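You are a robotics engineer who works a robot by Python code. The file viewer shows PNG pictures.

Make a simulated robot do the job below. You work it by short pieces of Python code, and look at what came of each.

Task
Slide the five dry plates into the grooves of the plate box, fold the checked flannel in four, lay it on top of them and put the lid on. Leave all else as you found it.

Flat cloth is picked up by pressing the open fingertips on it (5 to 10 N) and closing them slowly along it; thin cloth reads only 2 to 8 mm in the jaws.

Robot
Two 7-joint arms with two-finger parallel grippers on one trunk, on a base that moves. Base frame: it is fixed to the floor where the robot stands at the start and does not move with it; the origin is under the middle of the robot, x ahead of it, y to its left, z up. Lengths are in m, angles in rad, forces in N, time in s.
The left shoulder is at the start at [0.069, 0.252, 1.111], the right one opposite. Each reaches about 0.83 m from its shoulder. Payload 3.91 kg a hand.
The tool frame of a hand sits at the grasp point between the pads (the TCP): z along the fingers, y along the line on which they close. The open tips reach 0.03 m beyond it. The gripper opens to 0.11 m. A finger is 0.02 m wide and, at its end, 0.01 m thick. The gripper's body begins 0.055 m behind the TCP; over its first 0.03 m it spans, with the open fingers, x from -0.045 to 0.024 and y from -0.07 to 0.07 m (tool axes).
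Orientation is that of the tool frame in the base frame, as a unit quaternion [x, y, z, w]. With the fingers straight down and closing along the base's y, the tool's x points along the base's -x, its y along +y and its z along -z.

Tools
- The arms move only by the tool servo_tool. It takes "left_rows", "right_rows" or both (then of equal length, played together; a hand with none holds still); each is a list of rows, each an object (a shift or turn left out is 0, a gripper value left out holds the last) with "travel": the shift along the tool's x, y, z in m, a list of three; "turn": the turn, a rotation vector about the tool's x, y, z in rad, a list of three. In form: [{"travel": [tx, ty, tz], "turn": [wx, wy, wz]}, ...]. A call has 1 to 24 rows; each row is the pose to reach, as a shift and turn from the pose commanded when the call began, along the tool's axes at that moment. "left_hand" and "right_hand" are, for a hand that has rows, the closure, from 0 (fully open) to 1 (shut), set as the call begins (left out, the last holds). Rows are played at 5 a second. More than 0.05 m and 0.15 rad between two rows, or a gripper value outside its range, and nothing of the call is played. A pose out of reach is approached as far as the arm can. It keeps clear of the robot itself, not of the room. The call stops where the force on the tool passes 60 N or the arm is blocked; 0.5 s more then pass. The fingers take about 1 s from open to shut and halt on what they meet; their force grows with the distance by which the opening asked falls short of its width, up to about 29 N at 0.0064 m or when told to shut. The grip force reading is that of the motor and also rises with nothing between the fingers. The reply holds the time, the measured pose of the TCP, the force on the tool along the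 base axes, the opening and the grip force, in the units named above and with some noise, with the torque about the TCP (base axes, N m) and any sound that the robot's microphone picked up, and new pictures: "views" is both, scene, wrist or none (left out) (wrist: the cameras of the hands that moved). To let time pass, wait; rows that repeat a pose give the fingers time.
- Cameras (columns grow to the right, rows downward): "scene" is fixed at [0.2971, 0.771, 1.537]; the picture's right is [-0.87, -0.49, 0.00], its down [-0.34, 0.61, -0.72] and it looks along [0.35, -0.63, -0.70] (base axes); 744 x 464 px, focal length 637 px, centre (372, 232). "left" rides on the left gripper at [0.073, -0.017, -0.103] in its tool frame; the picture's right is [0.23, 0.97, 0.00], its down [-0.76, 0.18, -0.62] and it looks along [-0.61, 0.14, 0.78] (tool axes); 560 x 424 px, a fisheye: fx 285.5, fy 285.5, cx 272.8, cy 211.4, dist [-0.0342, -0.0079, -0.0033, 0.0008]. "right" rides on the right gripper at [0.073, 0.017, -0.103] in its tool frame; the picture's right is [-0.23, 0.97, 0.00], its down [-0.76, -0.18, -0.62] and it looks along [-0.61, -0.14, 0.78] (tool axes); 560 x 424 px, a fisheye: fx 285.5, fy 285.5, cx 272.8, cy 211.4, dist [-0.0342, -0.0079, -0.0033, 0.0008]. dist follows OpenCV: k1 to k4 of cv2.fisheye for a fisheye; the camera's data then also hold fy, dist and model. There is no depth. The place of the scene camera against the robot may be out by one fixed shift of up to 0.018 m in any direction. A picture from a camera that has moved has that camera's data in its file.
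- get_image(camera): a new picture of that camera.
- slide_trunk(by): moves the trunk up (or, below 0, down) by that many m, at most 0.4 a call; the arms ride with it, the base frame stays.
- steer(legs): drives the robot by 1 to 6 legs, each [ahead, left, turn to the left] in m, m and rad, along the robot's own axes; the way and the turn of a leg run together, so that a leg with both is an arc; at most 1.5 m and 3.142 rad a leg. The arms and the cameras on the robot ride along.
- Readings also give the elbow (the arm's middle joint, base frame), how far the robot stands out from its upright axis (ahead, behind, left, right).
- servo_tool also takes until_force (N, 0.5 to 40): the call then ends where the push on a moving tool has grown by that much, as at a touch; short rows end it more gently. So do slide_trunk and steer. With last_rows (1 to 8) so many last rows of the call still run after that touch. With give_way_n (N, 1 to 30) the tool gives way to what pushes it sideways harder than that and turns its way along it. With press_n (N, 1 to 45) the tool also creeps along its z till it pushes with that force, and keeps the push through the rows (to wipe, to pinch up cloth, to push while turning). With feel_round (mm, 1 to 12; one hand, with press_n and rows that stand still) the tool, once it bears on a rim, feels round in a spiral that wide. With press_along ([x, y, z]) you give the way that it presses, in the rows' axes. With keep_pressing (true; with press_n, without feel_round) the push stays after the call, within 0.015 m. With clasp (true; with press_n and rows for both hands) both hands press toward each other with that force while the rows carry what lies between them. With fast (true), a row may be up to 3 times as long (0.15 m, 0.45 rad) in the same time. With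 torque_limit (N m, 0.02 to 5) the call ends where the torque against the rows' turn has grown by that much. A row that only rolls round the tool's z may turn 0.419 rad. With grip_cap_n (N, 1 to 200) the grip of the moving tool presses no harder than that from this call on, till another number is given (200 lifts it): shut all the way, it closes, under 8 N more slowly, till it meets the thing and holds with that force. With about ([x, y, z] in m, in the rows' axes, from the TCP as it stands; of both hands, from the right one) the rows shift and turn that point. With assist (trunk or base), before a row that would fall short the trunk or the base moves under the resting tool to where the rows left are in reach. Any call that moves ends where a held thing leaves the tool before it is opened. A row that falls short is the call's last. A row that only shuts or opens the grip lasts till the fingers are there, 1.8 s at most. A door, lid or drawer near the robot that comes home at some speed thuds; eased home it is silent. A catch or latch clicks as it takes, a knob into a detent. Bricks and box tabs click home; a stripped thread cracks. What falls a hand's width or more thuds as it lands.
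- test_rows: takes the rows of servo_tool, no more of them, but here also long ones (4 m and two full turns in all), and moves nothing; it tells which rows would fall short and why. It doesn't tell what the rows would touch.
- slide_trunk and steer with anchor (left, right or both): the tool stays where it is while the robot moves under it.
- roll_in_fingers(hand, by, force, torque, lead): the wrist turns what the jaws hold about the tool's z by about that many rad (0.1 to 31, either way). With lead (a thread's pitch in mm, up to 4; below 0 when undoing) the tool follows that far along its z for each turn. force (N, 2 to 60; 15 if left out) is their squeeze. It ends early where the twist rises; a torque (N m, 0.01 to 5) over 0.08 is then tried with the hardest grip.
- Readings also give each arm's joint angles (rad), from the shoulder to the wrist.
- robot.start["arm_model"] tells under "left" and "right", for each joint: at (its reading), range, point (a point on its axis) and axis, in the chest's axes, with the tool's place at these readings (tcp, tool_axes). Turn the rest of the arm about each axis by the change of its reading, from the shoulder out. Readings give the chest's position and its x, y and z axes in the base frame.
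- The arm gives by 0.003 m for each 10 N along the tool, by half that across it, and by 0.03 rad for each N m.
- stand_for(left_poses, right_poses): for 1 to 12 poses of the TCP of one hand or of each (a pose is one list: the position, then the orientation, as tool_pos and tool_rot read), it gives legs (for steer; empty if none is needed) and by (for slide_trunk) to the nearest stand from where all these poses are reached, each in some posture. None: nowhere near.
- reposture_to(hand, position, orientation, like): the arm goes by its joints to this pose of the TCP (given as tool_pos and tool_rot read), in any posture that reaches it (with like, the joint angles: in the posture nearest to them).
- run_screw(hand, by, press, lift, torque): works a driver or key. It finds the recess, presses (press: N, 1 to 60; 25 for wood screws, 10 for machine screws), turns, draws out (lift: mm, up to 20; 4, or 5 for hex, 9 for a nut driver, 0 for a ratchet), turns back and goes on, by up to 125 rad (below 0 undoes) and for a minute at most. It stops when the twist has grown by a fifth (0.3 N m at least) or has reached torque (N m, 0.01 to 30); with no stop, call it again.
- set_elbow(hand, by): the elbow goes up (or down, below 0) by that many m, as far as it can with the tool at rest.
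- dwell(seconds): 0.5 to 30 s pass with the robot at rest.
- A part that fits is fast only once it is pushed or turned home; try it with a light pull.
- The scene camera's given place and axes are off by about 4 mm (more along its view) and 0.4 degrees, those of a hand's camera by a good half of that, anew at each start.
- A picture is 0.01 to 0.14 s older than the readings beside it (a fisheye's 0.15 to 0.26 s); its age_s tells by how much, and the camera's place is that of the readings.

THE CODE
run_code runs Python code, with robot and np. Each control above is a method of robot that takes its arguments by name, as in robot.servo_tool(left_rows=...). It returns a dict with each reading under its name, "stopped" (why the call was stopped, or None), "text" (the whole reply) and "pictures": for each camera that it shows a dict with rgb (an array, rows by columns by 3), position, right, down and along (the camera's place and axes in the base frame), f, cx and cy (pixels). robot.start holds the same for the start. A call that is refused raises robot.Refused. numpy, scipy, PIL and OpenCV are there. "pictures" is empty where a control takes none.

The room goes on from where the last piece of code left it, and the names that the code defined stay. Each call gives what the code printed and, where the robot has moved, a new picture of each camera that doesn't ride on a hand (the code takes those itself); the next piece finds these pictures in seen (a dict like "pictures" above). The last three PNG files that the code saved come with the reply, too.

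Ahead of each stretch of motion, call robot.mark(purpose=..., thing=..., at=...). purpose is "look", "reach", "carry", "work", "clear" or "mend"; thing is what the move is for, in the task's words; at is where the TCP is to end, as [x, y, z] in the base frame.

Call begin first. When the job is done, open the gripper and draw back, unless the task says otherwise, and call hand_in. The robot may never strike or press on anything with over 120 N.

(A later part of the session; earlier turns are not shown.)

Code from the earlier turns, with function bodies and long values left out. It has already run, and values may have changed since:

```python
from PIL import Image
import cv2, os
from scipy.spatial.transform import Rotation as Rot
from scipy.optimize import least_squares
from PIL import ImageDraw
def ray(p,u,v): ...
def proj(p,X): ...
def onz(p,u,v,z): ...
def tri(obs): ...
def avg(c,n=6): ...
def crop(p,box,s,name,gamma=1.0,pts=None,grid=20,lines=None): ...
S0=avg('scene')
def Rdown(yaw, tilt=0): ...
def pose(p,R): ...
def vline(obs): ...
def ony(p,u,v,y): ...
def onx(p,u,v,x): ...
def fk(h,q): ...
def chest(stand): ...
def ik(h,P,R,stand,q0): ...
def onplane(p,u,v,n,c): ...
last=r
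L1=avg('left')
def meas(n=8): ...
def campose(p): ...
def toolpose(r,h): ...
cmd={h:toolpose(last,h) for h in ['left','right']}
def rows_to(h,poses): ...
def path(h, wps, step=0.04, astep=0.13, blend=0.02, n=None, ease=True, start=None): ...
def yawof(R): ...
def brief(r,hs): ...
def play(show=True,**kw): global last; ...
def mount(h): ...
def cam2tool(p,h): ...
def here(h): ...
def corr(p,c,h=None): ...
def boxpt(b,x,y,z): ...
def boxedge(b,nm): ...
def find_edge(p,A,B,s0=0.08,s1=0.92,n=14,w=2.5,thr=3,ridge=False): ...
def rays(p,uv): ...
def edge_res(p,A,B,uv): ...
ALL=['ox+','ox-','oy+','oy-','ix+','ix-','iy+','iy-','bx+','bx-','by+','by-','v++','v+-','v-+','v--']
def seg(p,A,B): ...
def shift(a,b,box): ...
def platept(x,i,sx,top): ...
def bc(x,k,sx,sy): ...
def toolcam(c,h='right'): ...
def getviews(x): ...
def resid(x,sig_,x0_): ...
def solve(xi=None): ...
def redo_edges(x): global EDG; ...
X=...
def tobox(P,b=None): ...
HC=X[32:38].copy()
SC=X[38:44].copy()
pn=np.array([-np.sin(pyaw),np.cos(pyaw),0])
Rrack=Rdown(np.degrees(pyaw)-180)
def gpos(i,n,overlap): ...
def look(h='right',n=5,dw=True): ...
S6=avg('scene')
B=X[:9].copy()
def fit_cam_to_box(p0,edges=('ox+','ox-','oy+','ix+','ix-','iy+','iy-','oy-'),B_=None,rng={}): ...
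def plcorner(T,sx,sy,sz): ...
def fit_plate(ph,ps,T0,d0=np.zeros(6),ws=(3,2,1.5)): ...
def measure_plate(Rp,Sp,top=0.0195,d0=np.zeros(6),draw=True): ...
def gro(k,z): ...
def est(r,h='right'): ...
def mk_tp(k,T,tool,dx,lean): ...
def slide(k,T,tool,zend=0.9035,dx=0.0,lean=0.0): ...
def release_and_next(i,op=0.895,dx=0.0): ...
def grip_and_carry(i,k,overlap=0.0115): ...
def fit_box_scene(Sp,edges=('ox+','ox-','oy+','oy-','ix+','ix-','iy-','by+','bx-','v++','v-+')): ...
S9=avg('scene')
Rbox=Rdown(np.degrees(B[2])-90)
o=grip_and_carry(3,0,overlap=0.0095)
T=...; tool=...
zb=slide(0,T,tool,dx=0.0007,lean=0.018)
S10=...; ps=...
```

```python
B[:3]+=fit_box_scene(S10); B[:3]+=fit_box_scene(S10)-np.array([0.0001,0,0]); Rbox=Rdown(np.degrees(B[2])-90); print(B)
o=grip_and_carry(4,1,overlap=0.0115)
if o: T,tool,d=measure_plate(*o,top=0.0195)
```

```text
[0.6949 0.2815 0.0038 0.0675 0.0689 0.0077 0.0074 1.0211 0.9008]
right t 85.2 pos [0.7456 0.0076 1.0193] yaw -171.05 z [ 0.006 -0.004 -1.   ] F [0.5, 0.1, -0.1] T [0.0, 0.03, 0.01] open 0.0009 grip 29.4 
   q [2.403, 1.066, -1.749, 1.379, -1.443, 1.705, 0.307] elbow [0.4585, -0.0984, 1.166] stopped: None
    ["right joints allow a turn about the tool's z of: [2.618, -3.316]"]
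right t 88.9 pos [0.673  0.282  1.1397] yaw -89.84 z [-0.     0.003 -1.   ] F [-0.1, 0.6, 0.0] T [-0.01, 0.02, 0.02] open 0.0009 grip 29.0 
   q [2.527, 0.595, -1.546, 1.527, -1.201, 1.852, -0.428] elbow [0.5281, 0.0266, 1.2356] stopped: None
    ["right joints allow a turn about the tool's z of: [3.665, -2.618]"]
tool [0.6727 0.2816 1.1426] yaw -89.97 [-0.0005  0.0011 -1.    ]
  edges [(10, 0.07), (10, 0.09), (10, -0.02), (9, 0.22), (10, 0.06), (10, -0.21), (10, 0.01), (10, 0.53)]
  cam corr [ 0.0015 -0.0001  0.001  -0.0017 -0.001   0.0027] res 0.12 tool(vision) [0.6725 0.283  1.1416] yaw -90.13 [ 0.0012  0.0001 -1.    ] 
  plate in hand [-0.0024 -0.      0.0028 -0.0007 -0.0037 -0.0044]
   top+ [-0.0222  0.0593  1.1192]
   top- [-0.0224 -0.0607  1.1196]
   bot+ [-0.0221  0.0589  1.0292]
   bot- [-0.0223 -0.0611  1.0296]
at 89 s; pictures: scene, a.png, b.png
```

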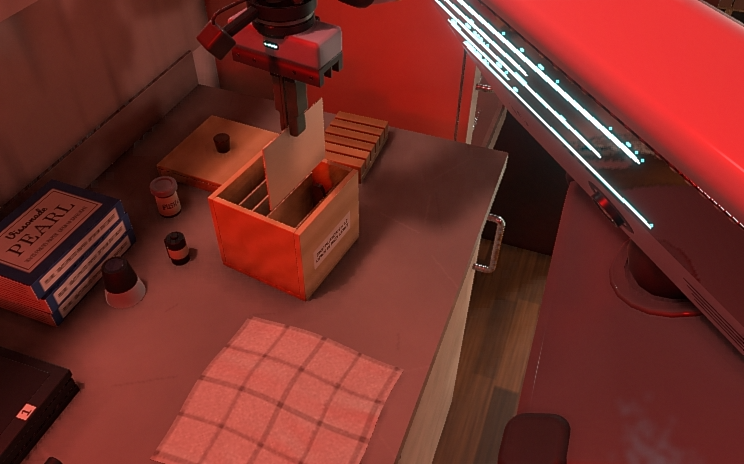

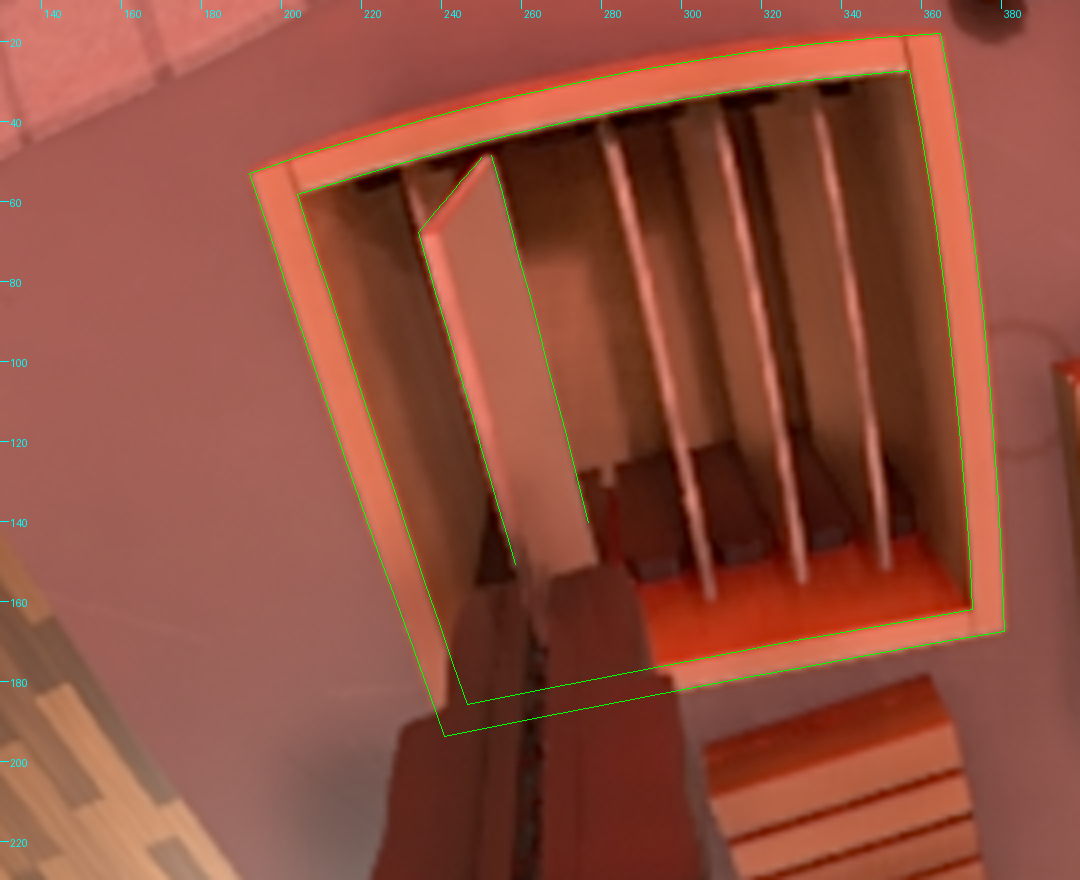

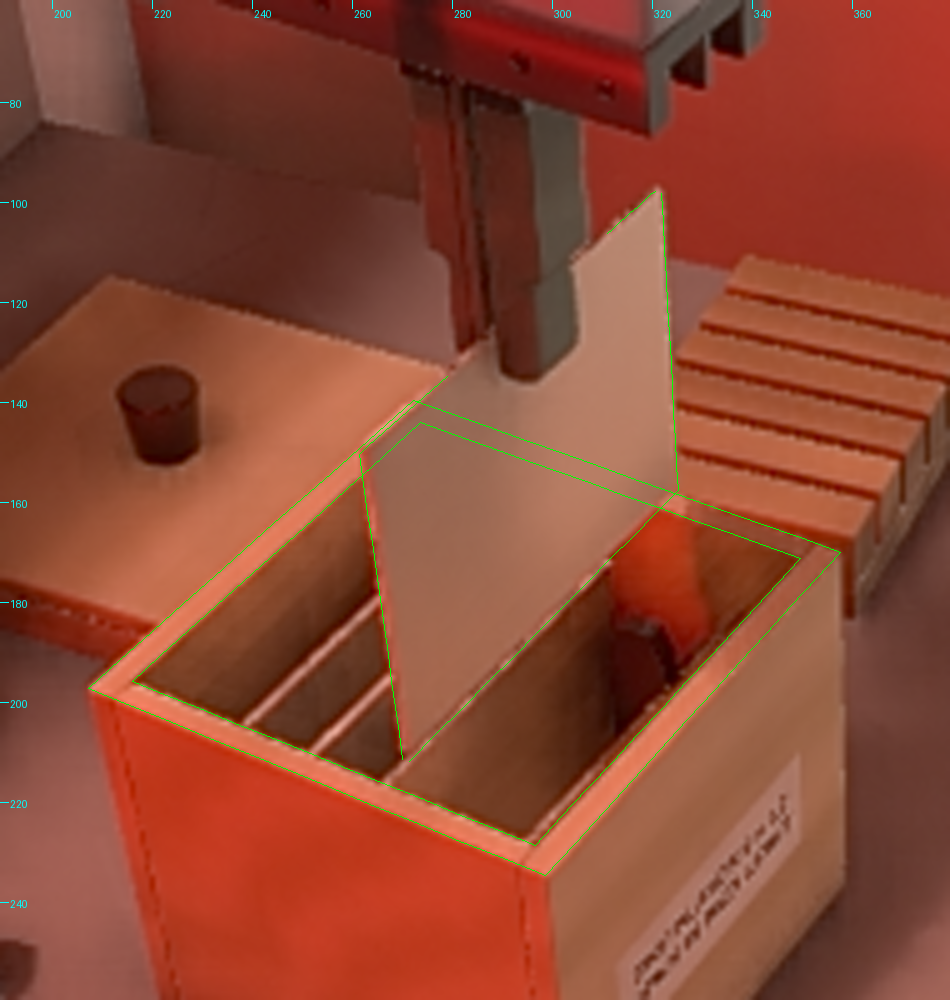

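```python
zb=slide(1,T,tool)
```

```text
right t 96.3 pos [0.6732 0.2824 1.017 ] yaw -90.00 z [-0.001  0.004 -1.   ] F [0.4, -0.2, -0.3] T [0.0, 0.0, -0.01] open 0.0009 grip 28.9 
   q [2.342, 0.67, -1.63, 1.717, -1.353, 1.641, -0.367] elbow [0.5369, 0.0047, 1.1792] stopped: stopped in row 21 (right hand): the force on the tool changed by as much as was asked; the commanded pose now lies on the row's line, as far along as the tool got
    ["right joints allow a turn about the tool's z of: [3.665, -2.618]", "stopped in row 21 (right hand): the force on the tool changed by as much as was asked; the commanded pose now lies on the row's line, as far along as the tool got"]
plate bottom about 0.9051817432298981
at 96 s; pictures: scene
```

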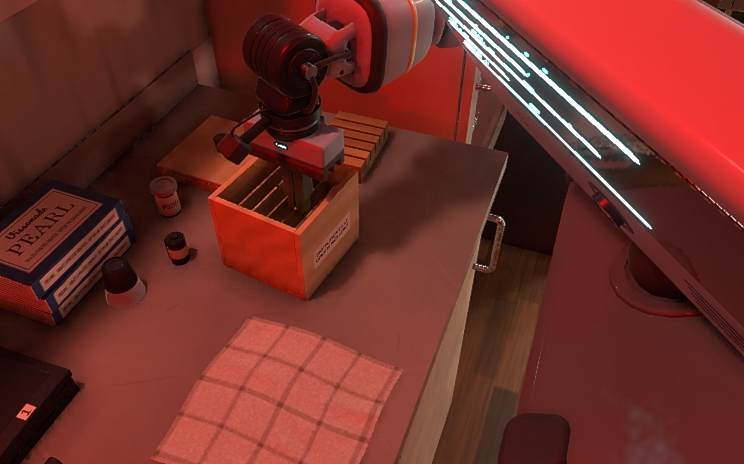

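```python
LC=np.zeros(6)
def ortho(p,x0,x1,y0,y1,z,res=0.0004):
    xs=np.arange(x1,x0,-res); ys=np.arange(y1,y0,-res); G=np.stack(list(np.meshgrid(xs,ys,indexing='ij'))+[np.full((len(xs),len(ys)),z)],-1)
    uv=proj(p,G.reshape(-1,3)).reshape(len(xs),len(ys),2).astype(np.float32)
    return cv2.remap(p['rgb'].astype(np.float32),uv[...,0],uv[...,1],cv2.INTER_CUBIC)
def orthoim(p,name,x0=0.40,x1=0.76,y0=0.32,y1=0.72,z=0.902,res=0.0004,gamma=0.8,pts=None,lo=0,hi=255,save=True):
    a=np.clip((ortho(p,x0,x1,y0,y1,z,res)-lo)/(hi-lo),0,1)**gamma*255; im=Image.fromarray(a.astype(np.uint8)); d=ImageDraw.Draw(im)
    for x in np.arange(np.ceil(x0/0.02)*0.02,x1,0.02):
        Y=(x1-x)/res; d.line([(0,Y),(8,Y)],fill=(0,255,255)); d.text((10,Y-4),'%.2f'%x,fill=(0,255,255))
        for y in np.arange(np.ceil(y0/0.02)*0.02,y1,0.02): d.point([((y1-y)/res+i,Y+j) for i in(0,1) for j in(0,1)],fill=(0,255,255))
    for y in np.arange(np.ceil(y0/0.02)*0.02,y1,0.02):
        Xp=(y1-y)/res; d.line([(Xp,0),(Xp,8)],fill=(0,255,255)); d.text((Xp-10,10),'%.2f'%y,fill=(0,255,255))
    if pts is not None:
        for P_ in pts: Xp,Y=(y1-P_[1])/res,(x1-P_[0])/res; d.ellipse([Xp-4,Y-4,Xp+4,Y+4],outline=(0,255,0))
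    if save: im.save(name)
    return im
V=getviews(X)
orthoim(V['R1'],'a.png',lo=40,hi=230); orthoim(corr(S10,SC),'b.png',lo=40,hi=230)
p=V['R1']
print('loader base',onz(p,443,33,0.905),onz(p,442,168,0.905),onz(L1,93,95,0.905),onz(L1,151,99,0.905))
print('loader top',tri([(p,505,100),(L1,50,160)]),tri([(p,552,110),(L1,108,160)]))
crop(p,(400,0,560,220),5,'c.png',0.6)
```

```text
loader base [0.503  0.6918 0.905 ] [0.6977 0.7234 0.905 ] [0.5061 0.6896 0.905 ] [0.4904 0.7852 0.905 ]
loader top (array([0.5486, 0.6989, 1.022 ]), [0.0017070120302783538, 0.0017070120302782473]) (array([0.5338, 0.7862, 1.022 ]), [0.010933784012774143, 0.010933784012774398])
at 96 s; pictures: a.png, b.png, c.png
```

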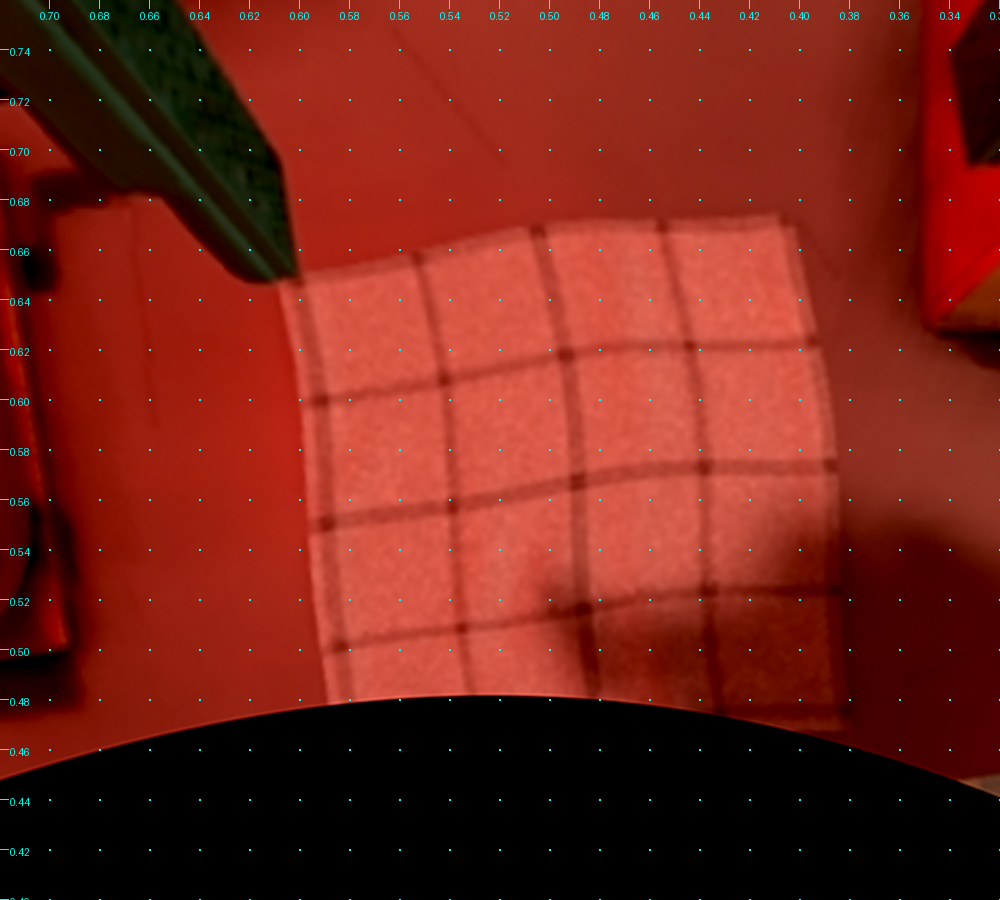

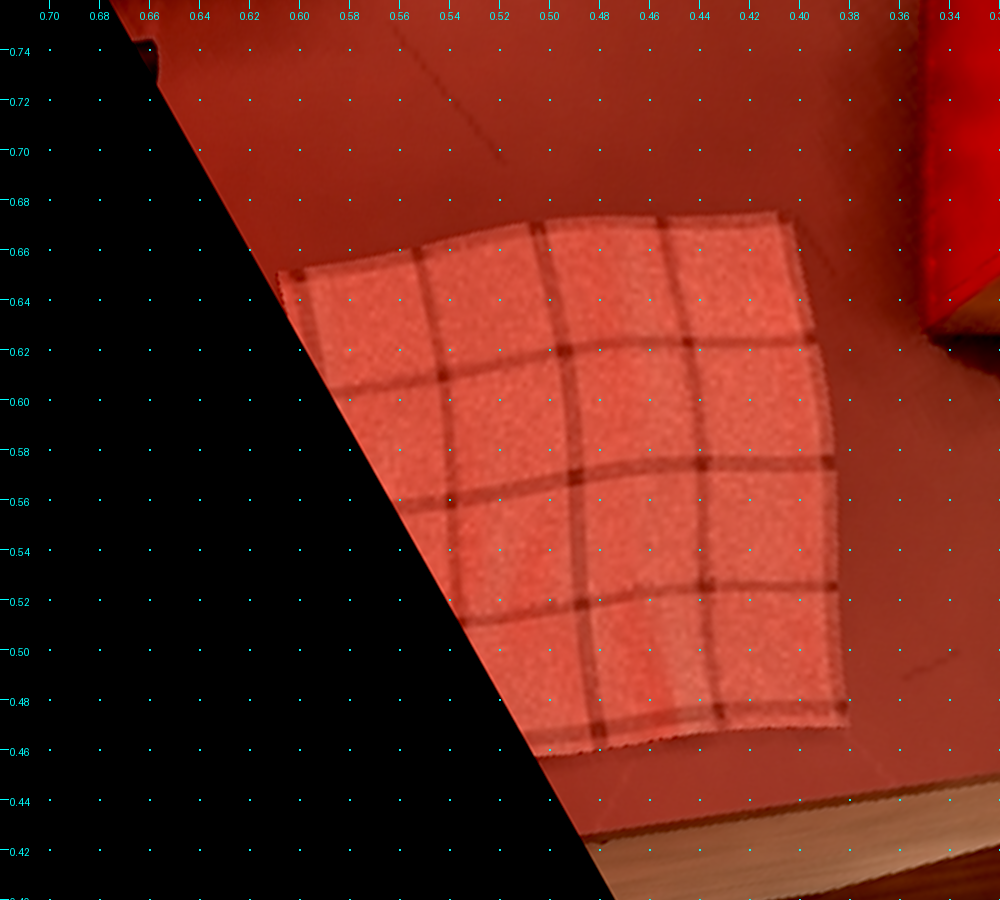

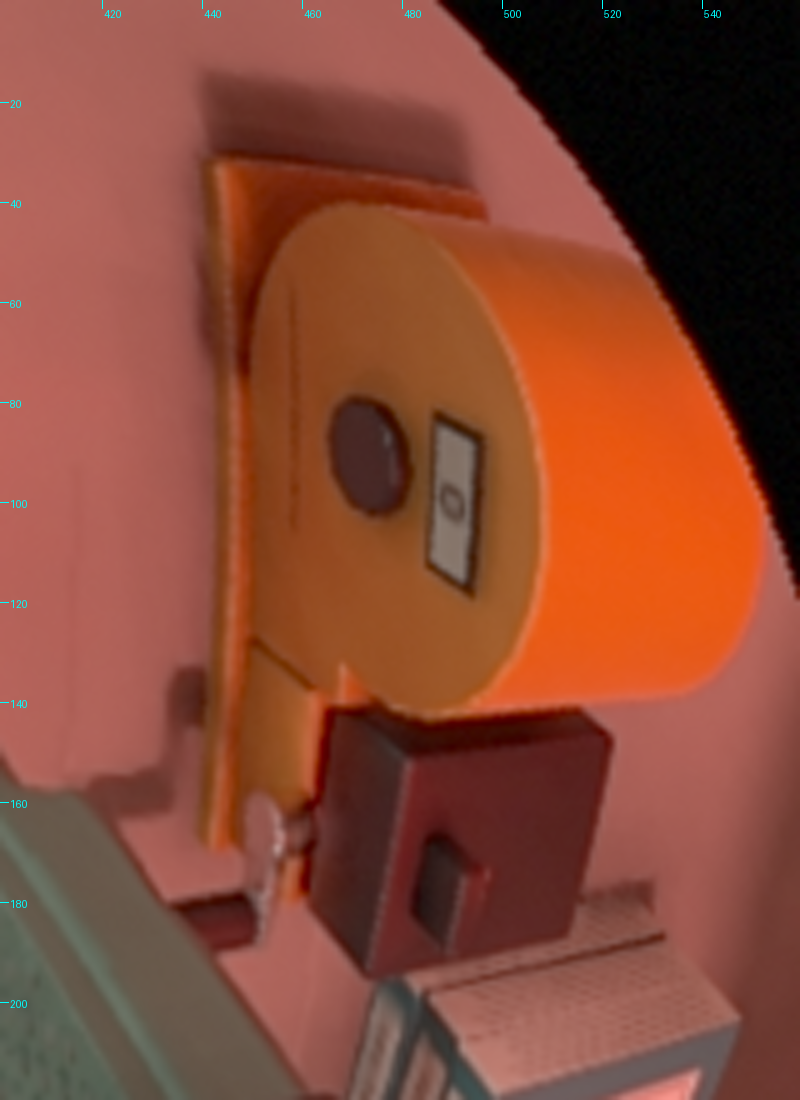

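```python
ps=corr(S6,SC); t6=np.array([0.6976,0.281,1.1399])
for xx in (0.0,0.017,0.035): print(xx,[ (onx(ps,*uv,t6[0]+xx)-t6).round(3) for uv in [(178,47),(199,54),(214,35),(196,27)]])
crop(S6,(160,0,340,140),6,'a.png',0.6)
cyaw=6.5; cu=np.array([np.cos(np.radians(cyaw)),np.sin(np.radians(cyaw)),0]); cv=np.array([-cu[1],cu[0],0])
Rc=Rdown(cyaw-90)
def lean_u(a): return Rot.from_rotvec(cv*np.radians(a))*Rc   # a<0: top of the hand leans toward the robot
print(lean_u(-35).apply([0,0,1]))
gR=np.array([0.5707,0.412,0.932]); gL=np.array([0.551,0.574,0.932])
cmd['left']=here('left')
def lay_pose(g,du,h,a):
    R=lean_u(a); tip=g+cu*du; tip[2]=0.9+h; return (tip-R.apply([0,0,0.03]),R)
wr=[(cmd['right'][0]+[0,0,0.05],Rbox),(gR+[0,0,0.13],Rc),(gR,Rc),lay_pose(gR,0.08,0.095,0),lay_pose(gR,0.02,0.015,-35)]
wl=[(np.array([0.45,0.8,1.15]),Rdown(-30)),(gL+[0,0,0.17],Rc),(gL,Rc),lay_pose(gL,0.08,0.095,0),lay_pose(gL,0.02,0.015,-35)]
print(robot.test_rows(right_rows=rows_to('right',wr),left_rows=rows_to('left',wl))['text'])
stand=(0.1342,0.385,0.157)
for h,w in (('right',wr),('left',wl)):
    q=np.array(last[h+'_joint angles'])
    for P_,R_ in w:
        q,e,el=ik(h,P_,R_,stand,q); print(h,P_.round(3),q.round(2),round(e,4),el.round(2))
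```

```text
0.0 [array([0.   , 0.122, 0.124]), array([0.   , 0.099, 0.106]), array([0.   , 0.075, 0.115]), array([0.   , 0.096, 0.132])]
0.017 [array([0.017, 0.107, 0.112]), array([0.017, 0.082, 0.094]), array([0.017, 0.058, 0.103]), array([0.017, 0.079, 0.12 ])]
0.035 [array([0.035, 0.09 , 0.1  ]), array([0.035, 0.065, 0.081]), array([0.035, 0.039, 0.09 ]), array([0.035, 0.062, 0.108])]
[ 0.5699  0.0649 -0.8192]
left hand would fall short: row 2, 4, 5 (row 2: joint 2 at its end (1 is at the shoulder); short by 0.003 m and 0.017 rad; another posture of the arm reaches the last pose; with assist the robot looks for a place from which the rows are in reach)
right [0.673 0.284 1.067] [ 2.41  0.65 -1.59  1.67 -1.29  1.72 -0.38] 0.0 [0.53 0.01 1.2 ]
right [0.571 0.412 1.062] [ 2.43  0.36 -1.56  1.8  -1.22  1.63 -0.08] 0.0 [0.55 0.11 1.22]
right [0.571 0.412 0.932] [ 2.23  0.37 -1.71  1.9  -1.46  1.44 -0.02] 0.0 [0.57 0.11 1.16]
right [0.65  0.421 1.025] [ 2.34  0.31 -1.61  1.53 -1.32  1.62 -0.3 ] 0.0 [0.56 0.13 1.19]
right [0.573 0.412 0.94 ] [ 2.21  0.34 -1.75  2.22 -2.12  1.61  0.39] 0.0 [0.57 0.12 1.15]
left [0.45 0.8  1.15] [ 0.41  2.17  0.48  1.99  2.26 -1.61 -0.06] 0.0 [0.17 0.91 1.31]
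left [0.551 0.574 1.102] [-0.6   2.55  1.56  1.87  2.01 -1.67 -0.31] 0.0057 [0.4  0.85 1.24]
left [0.551 0.574 0.932] [-0.87  2.54  1.38  2.01  1.68 -1.43 -0.23] 0.0 [0.42 0.85 1.16]
left [0.63  0.583 1.025] [-0.84  2.55  1.57  1.74  1.77 -1.58 -0.46] 0.0242 [0.42 0.85 1.18]
left [0.554 0.574 0.94 ] [-1.02  2.48  1.47  2.38  0.93 -1.57  0.13] 0.0 [0.41 0.87 1.12]
at 96 s; pictures: scene, a.png
```

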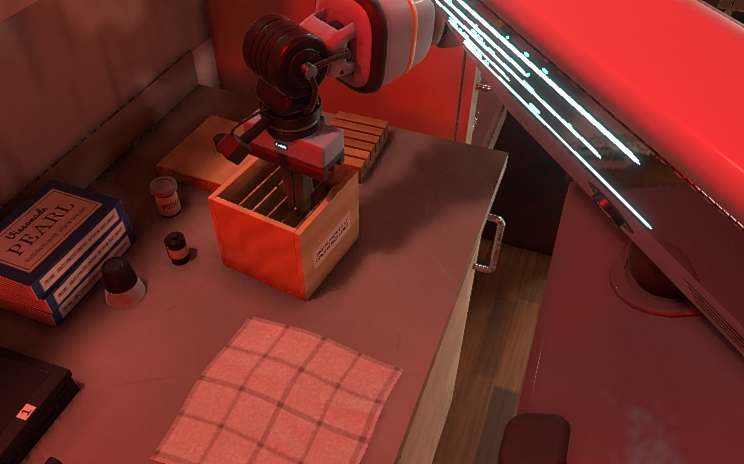

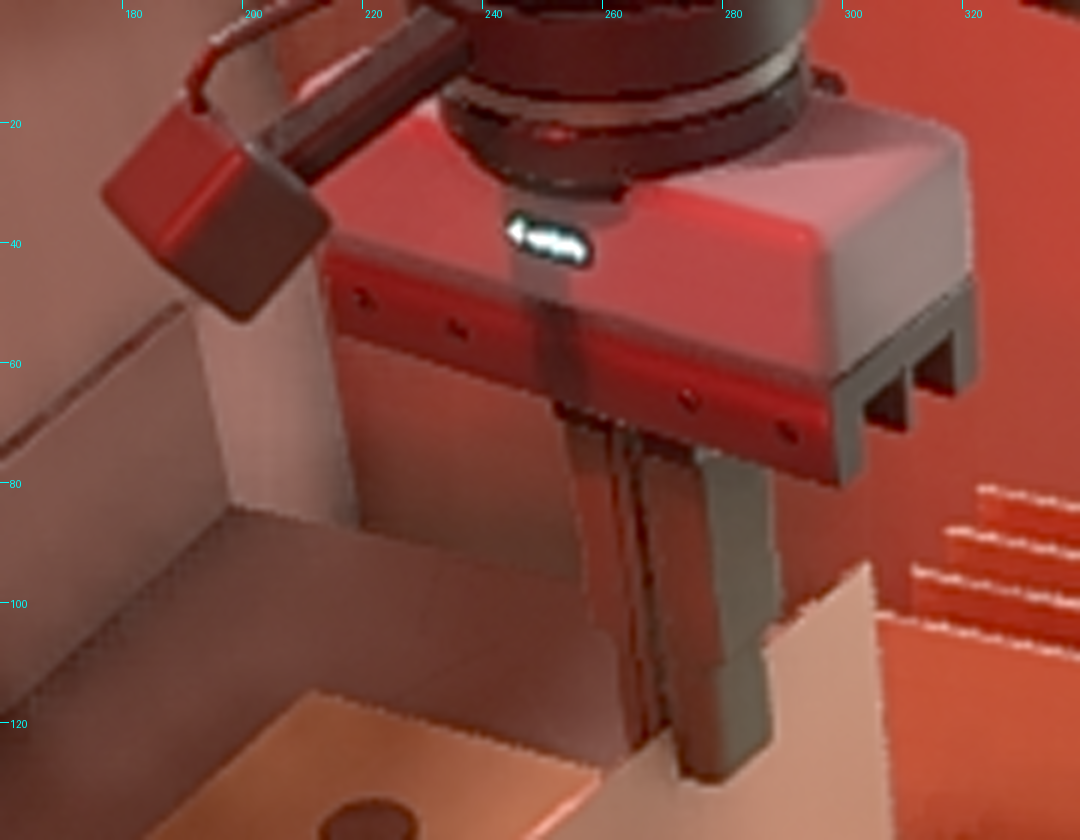

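```python
cp,ca=chest(stand)
qL=np.array(last['left_joint angles'])
for seed in ([2.3,0.6,-1.6,1.9,1.7,-1.5,-0.2],[2.3,0.6,1.6,1.9,1.7,-1.5,-0.2],[2.3,0.6,-1.6,1.9,-1.4,1.5,2.9],[2.3,0.6,-1.6,1.9,-1.4,1.5,-2.9]):
    q=np.array(seed); print('seed',seed)
    for P_,R_ in wl[1:]:
        q,e,el=ik('left',P_,R_,stand,q); print('  ',P_.round(3),q.round(2),round(e,4),el.round(2))
q1,e,el=ik('left',gL+[0,0,0.19],Rc,stand,np.array([2.3,0.6,-1.6,1.9,1.7,-1.5,-0.2]))
for s in np.linspace(0,1,11):
    p_,R_,pts=fk('left',qL+(q1-qL)*s); print('%.1f'%s,(cp+ca@p_).round(2),(ca@R_)[:,2].round(2),'elbow',(cp+ca@pts[3]).round(2),'wrist',(cp+ca@pts[5]).round(2))
```

```text
seed [2.3, 0.6, -1.6, 1.9, 1.7, -1.5, -0.2]
   [0.551 0.574 1.102] [ 2.47  0.57 -1.49  1.85  1.97 -1.75 -0.29] 0.0 [0.41 0.84 1.23]
   [0.551 0.574 0.932] [ 2.2   0.61 -1.68  2.01  1.64 -1.5  -0.22] 0.0 [0.42 0.85 1.14]
   [0.63  0.583 1.025] [ 2.31  0.5  -1.58  1.63  1.78 -1.66 -0.47] 0.0 [0.44 0.82 1.18]
   [0.554 0.574 0.94 ] [ 2.11  0.66 -1.66  2.38  0.93 -1.57  0.12] 0.0 [0.41 0.87 1.12]
seed [2.3, 0.6, 1.6, 1.9, 1.7, -1.5, -0.2]
   [0.551 0.574 1.102] [ 2.27 -0.38  2.55  0.05  2.84 -1.99 -1.55] 0.2892 [0.49 0.59 1.15]
   [0.551 0.574 0.932] [ 1.89 -0.38  2.55  0.05  2.84 -1.99 -1.34] 0.2731 [0.48 0.59 1.03]
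   [0.63  0.583 1.025] [ 2.12 -0.38  2.55  0.05  2.84 -1.99 -1.47] 0.2377 [0.49 0.59 1.1 ]
   [0.554 0.574 0.94 ] [ 1.92 -0.38  2.55  0.05  2.84 -1.74 -0.94] 0.3104 [0.48 0.59 1.04]
seed [2.3, 0.6, -1.6, 1.9, -1.4, 1.5, 2.9]
   [0.551 0.574 1.102] [ 2.47  0.57 -1.5   1.85 -1.17  1.74  2.85] 0.0 [0.41 0.84 1.23]
   [0.551 0.574 0.932] [ 2.21  0.61 -1.69  2.01 -1.49  1.49  2.92] 0.0 [0.42 0.85 1.15]
   [0.63  0.583 1.025] [ 2.32  0.5  -1.59  1.63 -1.35  1.65  2.67] 0.0 [0.44 0.82 1.18]
   [0.554 0.574 0.94 ] [ 1.63  0.61 -1.18  2.38 -2.39  1.88  2.98] 0.0001 [0.4  0.85 1.  ]
seed [2.3, 0.6, -1.6, 1.9, -1.4, 1.5, -2.9]
   [0.551 0.574 1.102] [ 2.17  0.49 -1.11  1.98 -1.33  1.99 -2.98] 0.0573 [0.44 0.82 1.15]
   [0.551 0.574 0.932] [ 2.47  0.52 -1.99  2.17 -1.57  1.24 -2.98] 0.0533 [0.42 0.83 1.22]
   [0.63  0.583 1.025] [ 2.2   0.49 -1.42  1.9  -1.57  1.76 -2.98] 0.096 [0.44 0.82 1.15]
   [0.554 0.574 0.94 ] [ 2.18  0.66 -1.74  2.38 -2.19  1.52 -2.98] 0.0 [0.41 0.87 1.14]
0.0 [0.42 0.93 1.16] [ 0.01  0.   -1.  ] elbow [0.12 0.94 1.26] wrist [0.42 0.93 1.35]
0.1 [0.41 0.94 1.13] [ 0.06 -0.14 -0.99] elbow [0.11 0.96 1.21] wrist [0.4  0.97 1.31]
0.2 [0.42 0.93 1.1 ] [ 0.1  -0.27 -0.96] elbow [0.11 0.97 1.17] wrist [0.4  0.98 1.28]
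0.3 [0.44 0.91 1.07] [ 0.11 -0.38 -0.92] elbow [0.14 0.98 1.12] wrist [0.42 0.98 1.24]
0.4 [0.47 0.87 1.06] [ 0.09 -0.46 -0.88] elbow [0.17 0.98 1.09] wrist [0.45 0.96 1.22]
0.5 [0.5  0.83 1.05] [ 0.05 -0.51 -0.86] elbow [0.22 0.97 1.08] wrist [0.49 0.92 1.22]
0.6 [0.53 0.77 1.06] [-0.   -0.5  -0.86] elbow [0.27 0.96 1.08] wrist [0.53 0.87 1.23]
0.7 [0.55 0.71 1.08] [-0.05 -0.45 -0.89] elbow [0.32 0.94 1.1 ] wrist [0.56 0.8  1.25]
0.8 [0.55 0.66 1.1 ] [-0.07 -0.34 -0.94] elbow [0.36 0.91 1.14] wrist [0.57 0.72 1.27]
0.9 [0.56 0.61 1.11] [-0.05 -0.19 -0.98] elbow [0.39 0.88 1.18] wrist [0.57 0.65 1.3 ]
1.0 [0.55 0.57 1.12] [ 0. -0. -1.] elbow [0.41 0.84 1.23] wrist [0.55 0.57 1.31]
at 96 s; pictures: none, as the robot has not moved
```

```python
for P_ in ([0.54,0.59,1.17],[0.52,0.62,1.19],[0.53,0.60,1.21]):
  for seed in ([2.5,0.6,-1.5,1.8,2.0,-1.8,-0.3],[2.9,0.6,-1.7,1.8,2.3,-1.5,-0.3],[2.4,0.6,-1.1,1.8,2.0,-2.0,-0.3]):
    q1,e,el=ik('left',np.array(P_),Rc,stand,np.array(seed))
    tr=np.array([cp+ca@fk('left',qL+(q1-qL)*s)[0] for s in np.linspace(0,1,21)])
    print(P_,q1.round(2),round(e,4),'min z',tr[tr[:,2].argmin()].round(3))
```

```text
[0.54, 0.59, 1.17] [ 2.58  0.58 -1.44  1.76  2.08 -1.87 -0.33] 0.0 min z [0.481 0.858 1.074]
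[0.54, 0.59, 1.17] [ 2.84  0.57 -1.79  1.76  2.23 -1.67 -0.47] 0.0 min z [0.478 0.862 1.075]
[0.54, 0.59, 1.17] [ 2.43  0.55 -1.25  1.76  2.   -1.99 -0.27] 0.0 min z [0.475 0.866 1.072]
[0.52, 0.62, 1.19] [ 2.61  0.66 -1.41  1.79  2.12 -1.92 -0.35] 0.0 min z [0.454 0.883 1.086]
[0.52, 0.62, 1.19] [ 2.89  0.66 -1.77  1.79  2.26 -1.74 -0.49] 0.0 min z [0.465 0.869 1.085]
[0.52, 0.62, 1.19] [ 2.53  0.65 -1.3   1.79  2.08 -1.99 -0.31] 0.0 min z [0.451 0.886 1.086]
[0.53, 0.6, 1.21] [ 2.64  0.58 -1.41  1.69  2.13 -1.95 -0.35] 0.0 min z [0.462 0.884 1.088]
[0.53, 0.6, 1.21] [ 2.9   0.58 -1.76  1.69  2.28 -1.76 -0.49] 0.0 min z [0.457 0.89  1.087]
[0.53, 0.6, 1.21] [ 2.59  0.57 -1.34  1.69  2.1  -1.99 -0.32] 0.0 min z [0.46  0.886 1.087]
at 96 s; pictures: none, as the robot has not moved
```

```python
c=cmd['right']; robot.mark(purpose='clear',thing='dry plates',at=list(map(float,c[0]+[0,0,0.05])))
play(right=[c],right_hand=0.925,show=False); print(last['right_opening'],last['right_force'])
robot.mark(purpose='reach',thing='checked flannel',at=list(map(float,gR+[0,0,0.10])))
up=c[0].copy(); up[2]=1.072
r=play(right=path('right',[(up,c[1]),(np.array([0.595,0.385,1.072]),Rc),(gR+[0,0,0.10],Rc)],step=0.035,blend=0.015))
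R11=look(); S11=avg('scene'); print('box moved',fit_box_scene(S11,edges=('ox+','oy-','ix+','iy-','v++')))
crop(R11,(0,0,560,424),2,'a.png',0.7,grid=50)
```

```text
0.008 [-0.4, 0.5, 1.3]
right t 98.9 pos [0.5707 0.4087 1.0304] yaw -83.35 z [ 0.007  0.002 -1.   ] F [0.2, -0.5, 0.9] T [0.0, 0.0, 0.0] open 0.008 grip 0.0 
   q [2.386, 0.372, -1.574, 1.841, -1.274, 1.599, -0.058] elbow [0.5568, 0.1037, 1.2015] stopped: None
    ["right joints allow a turn about the tool's z of: [3.316, -2.967]"]
tool [0.5714 0.4101 1.032 ] yaw -83.29 [ 0.0044  0.0016 -1.    ]
box moved [ 0.0002 -0.0001 -0.0022]
at 99 s; pictures: scene, a.png
```

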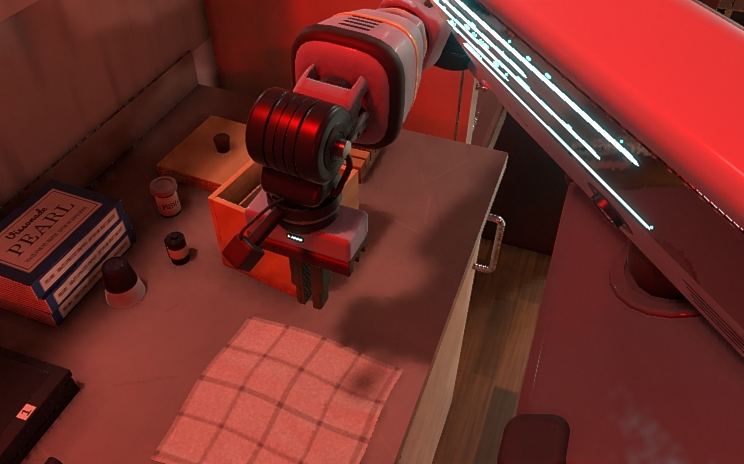

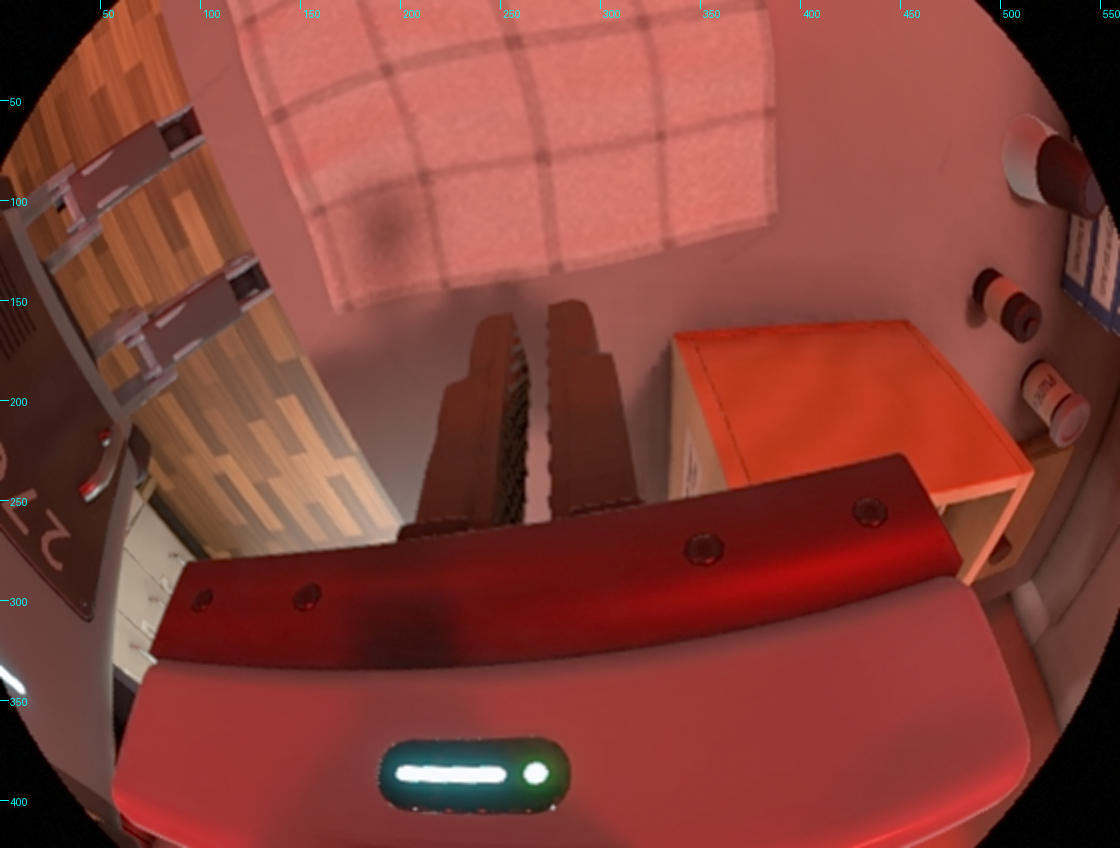

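```python
PL=np.array([0.535,0.605,1.18])
q1,e,el=ik('left',PL,Rc,stand,np.array([2.6,0.6,-1.45,1.8,2.1,-1.85,-0.3])); print(q1,e)
robot.mark(purpose='reach',thing='checked flannel',at=list(map(float,PL)))
try:
    r=robot.reposture_to(hand='left',position=list(map(float,PL)),orientation=list(map(float,Rc.as_quat())),like=list(map(float,q1))); last=r; brief(r,['left','right'])
    L2=look('left'); crop(L2,(0,0,560,424),2,'a.png',0.7,grid=50)
except robot.Refused as ex_r: print('refused',ex_r)
```

```text
[ 2.6047  0.6156 -1.4474  1.7581  2.0978 -1.8877 -0.3581] 2.1741238999720305e-06
left t 104.2 pos [0.5341 0.6056 1.1797] yaw -83.68 z [ 0.001 -0.001 -1.   ] F [-0.2, -0.6, -0.1] T [0.04, -0.01, 0.0] open 0.1099 grip 0.1 
   q [2.628, 0.616, -1.466, 1.749, 2.108, -1.883, -0.372] elbow [0.3793, 0.8477, 1.2601] stopped: None
right t 104.2 pos [0.5708 0.4086 1.0302] yaw -83.35 z [ 0.003  0.    -1.   ] F [0.6, 0.2, -0.5] T [-0.02, 0.03, -0.02] open 0.008 grip 0.0 
   q [2.384, 0.372, -1.576, 1.841, -1.274, 1.595, -0.059] elbow [0.5565, 0.1031, 1.2059] stopped: None
tool [0.5351 0.6049 1.1792] yaw -83.57 [ 0.0008 -0.0006 -1.    ]
at 105 s; pictures: scene, a.png
```

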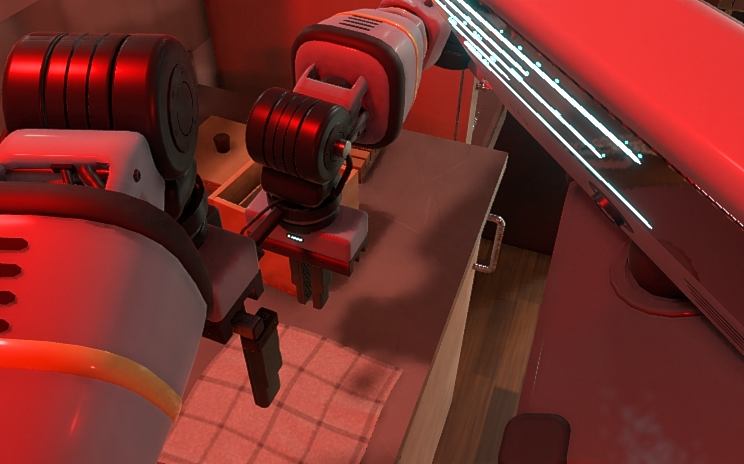

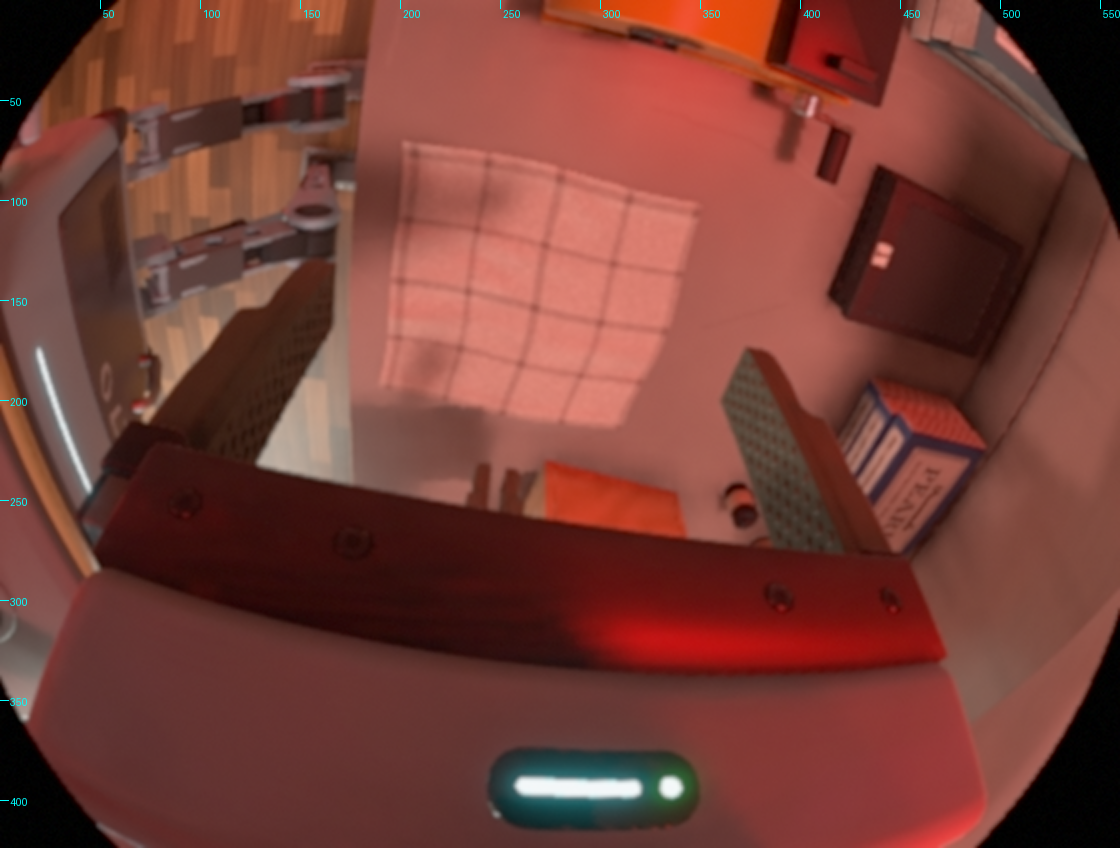

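```python
cmd['left']=est(last,'left'); cmd['right']=est(last,'right')
gR=np.array([0.5712,0.407,0.932]); gL=np.array([0.5508,0.578,0.932])
orthoim(L2,'a.png',lo=40,hi=230,pts=[gR,gL]); orthoim(corr(R11,HC,'right'),'b.png',lo=40,hi=230,pts=[gR,gL])
wr=[(gR+[0,0,0.07],Rc),(gR,Rc),lay_pose(gR,0.08,0.095,0),lay_pose(gR,0.02,0.015,-35)]
wl=[(gL+[0,0,0.15],Rc),(gL,Rc),lay_pose(gL,0.08,0.095,0),lay_pose(gL,0.02,0.015,-35)]
print(robot.test_rows(right_rows=rows_to('right',wr),left_rows=rows_to('left',wl))['text'])
print('loader',tri([(L2,322,14),(V['R1'],474,91)]),tri([(L2,416,76),(V['R1'],441,184)]))
```

```text
every row is in reach
loader (array([0.5579, 0.7046, 0.9637]), [0.003095003067580373, 0.0030950030675805564]) (array([0.6899, 0.6895, 0.9582]), [0.0004502158197484146, 0.00045021581974848406])
at 105 s; pictures: scene, a.png, b.png
```

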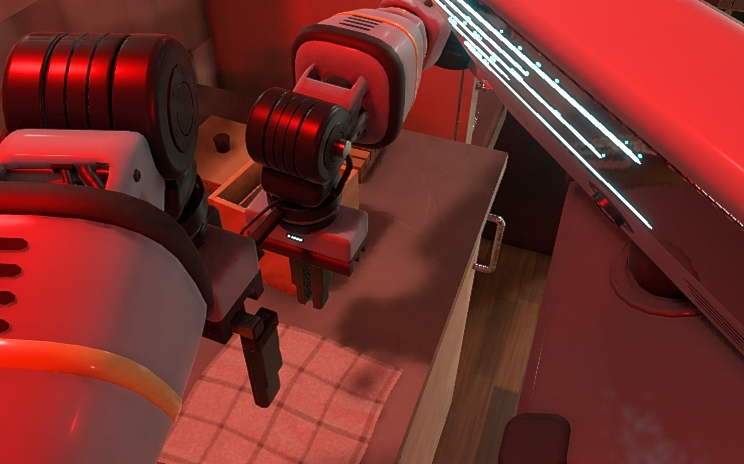

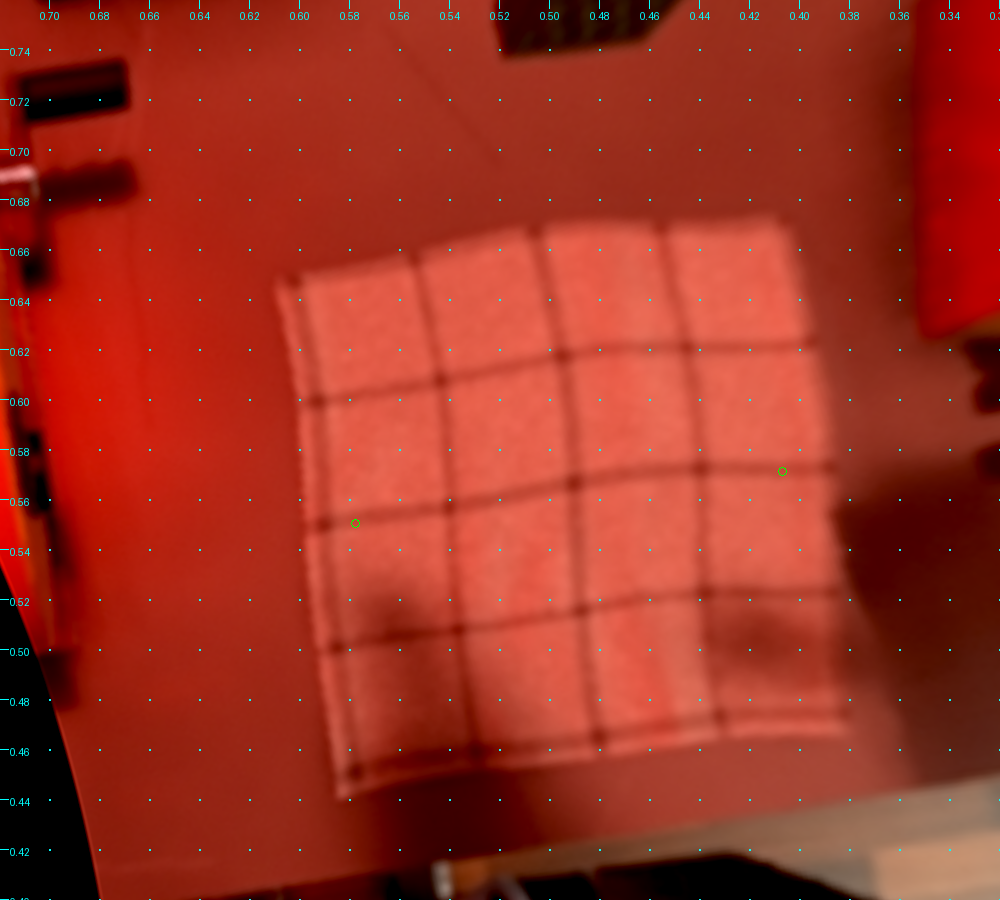

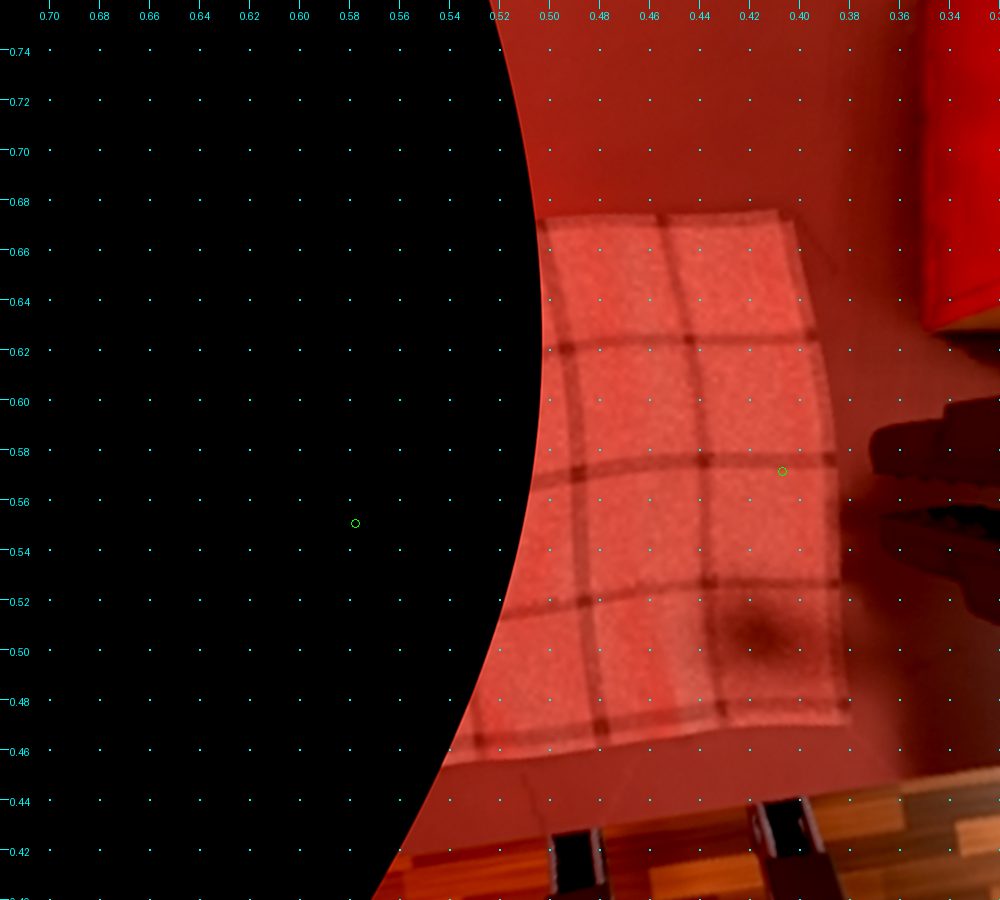

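```python
gR=np.array([0.5718,0.407,0.939]); gL=np.array([0.5500,0.578,0.939])
robot.mark(purpose='reach',thing='checked flannel',at=list(map(float,gR)))
r=play(right=path('right',[(gR,Rc)],n=10),left=path('left',[(gL+[0,0,0.13],Rc),(gL,Rc)],n=10,blend=0.03),right_hand=0.5,left_hand=0.5)
if not r['stopped']:
    robot.mark(purpose='work',thing='checked flannel',at=list(map(float,gR-[0,0,0.007])))
    r=play(right=[cmd['right']]*8,left=[cmd['left']]*8,press_n=7)
    Ra=avg('right',3);La=avg('left',3)
    crop(Ra,(0,0,560,300),2,'a.png',0.7,grid=50);crop(La,(0,0,560,300),2,'b.png',0.7,grid=50)
```

```text
left t 107.2 pos [0.5501 0.5769 0.9401] yaw -83.68 z [ 0.    -0.003 -1.   ] F [0.4, 0.2, 0.8] T [0.02, 0.03, 0.0] open 0.0549 grip 0.0 
   q [2.241, 0.62, -1.695, 2.011, 1.679, -1.487, -0.236] elbow [0.4162, 0.856, 1.1525] stopped: None
right t 107.2 pos [0.573  0.4098 0.9385] yaw -83.35 z [-0.003 -0.003 -1.   ] F [-0.8, -0.1, 0.2] T [0.0, 0.03, -0.01] open 0.0552 grip 0.0 
   q [2.246, 0.375, -1.698, 1.89, -1.44, 1.464, -0.033] elbow [0.5674, 0.1042, 1.1616] stopped: None
    ["left joints allow a turn about the tool's z of: [2.793, -3.491]", "right joints allow a turn about the tool's z of: [3.491, -2.967]"]
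left t 108.9 pos [0.5524 0.5765 0.9317] yaw -83.68 z [ 0.001 -0.001 -1.   ] F [0.2, 0.5, 7.3] T [0.06, 0.04, -0.01] open 0.0549 grip 0.1 
   q [2.224, 0.618, -1.702, 2.011, 1.656, -1.478, -0.236] elbow [0.4167, 0.8544, 1.148] stopped: None
right t 108.9 pos [0.5709 0.4084 0.9306] yaw -83.35 z [ 0.    -0.003 -1.   ] F [0.2, -1.2, 7.1] T [-0.07, -0.02, 0.0] open 0.0552 grip 0.1 
   q [2.234, 0.374, -1.707, 1.89, -1.457, 1.454, -0.031] elbow [0.5681, 0.102, 1.1554] stopped: None
    ["left joints allow a turn about the tool's z of: [2.618, -3.142]", "right joints allow a turn about the tool's z of: [3.491, -2.967]"]
at 109 s; pictures: scene, a.png, b.png
```

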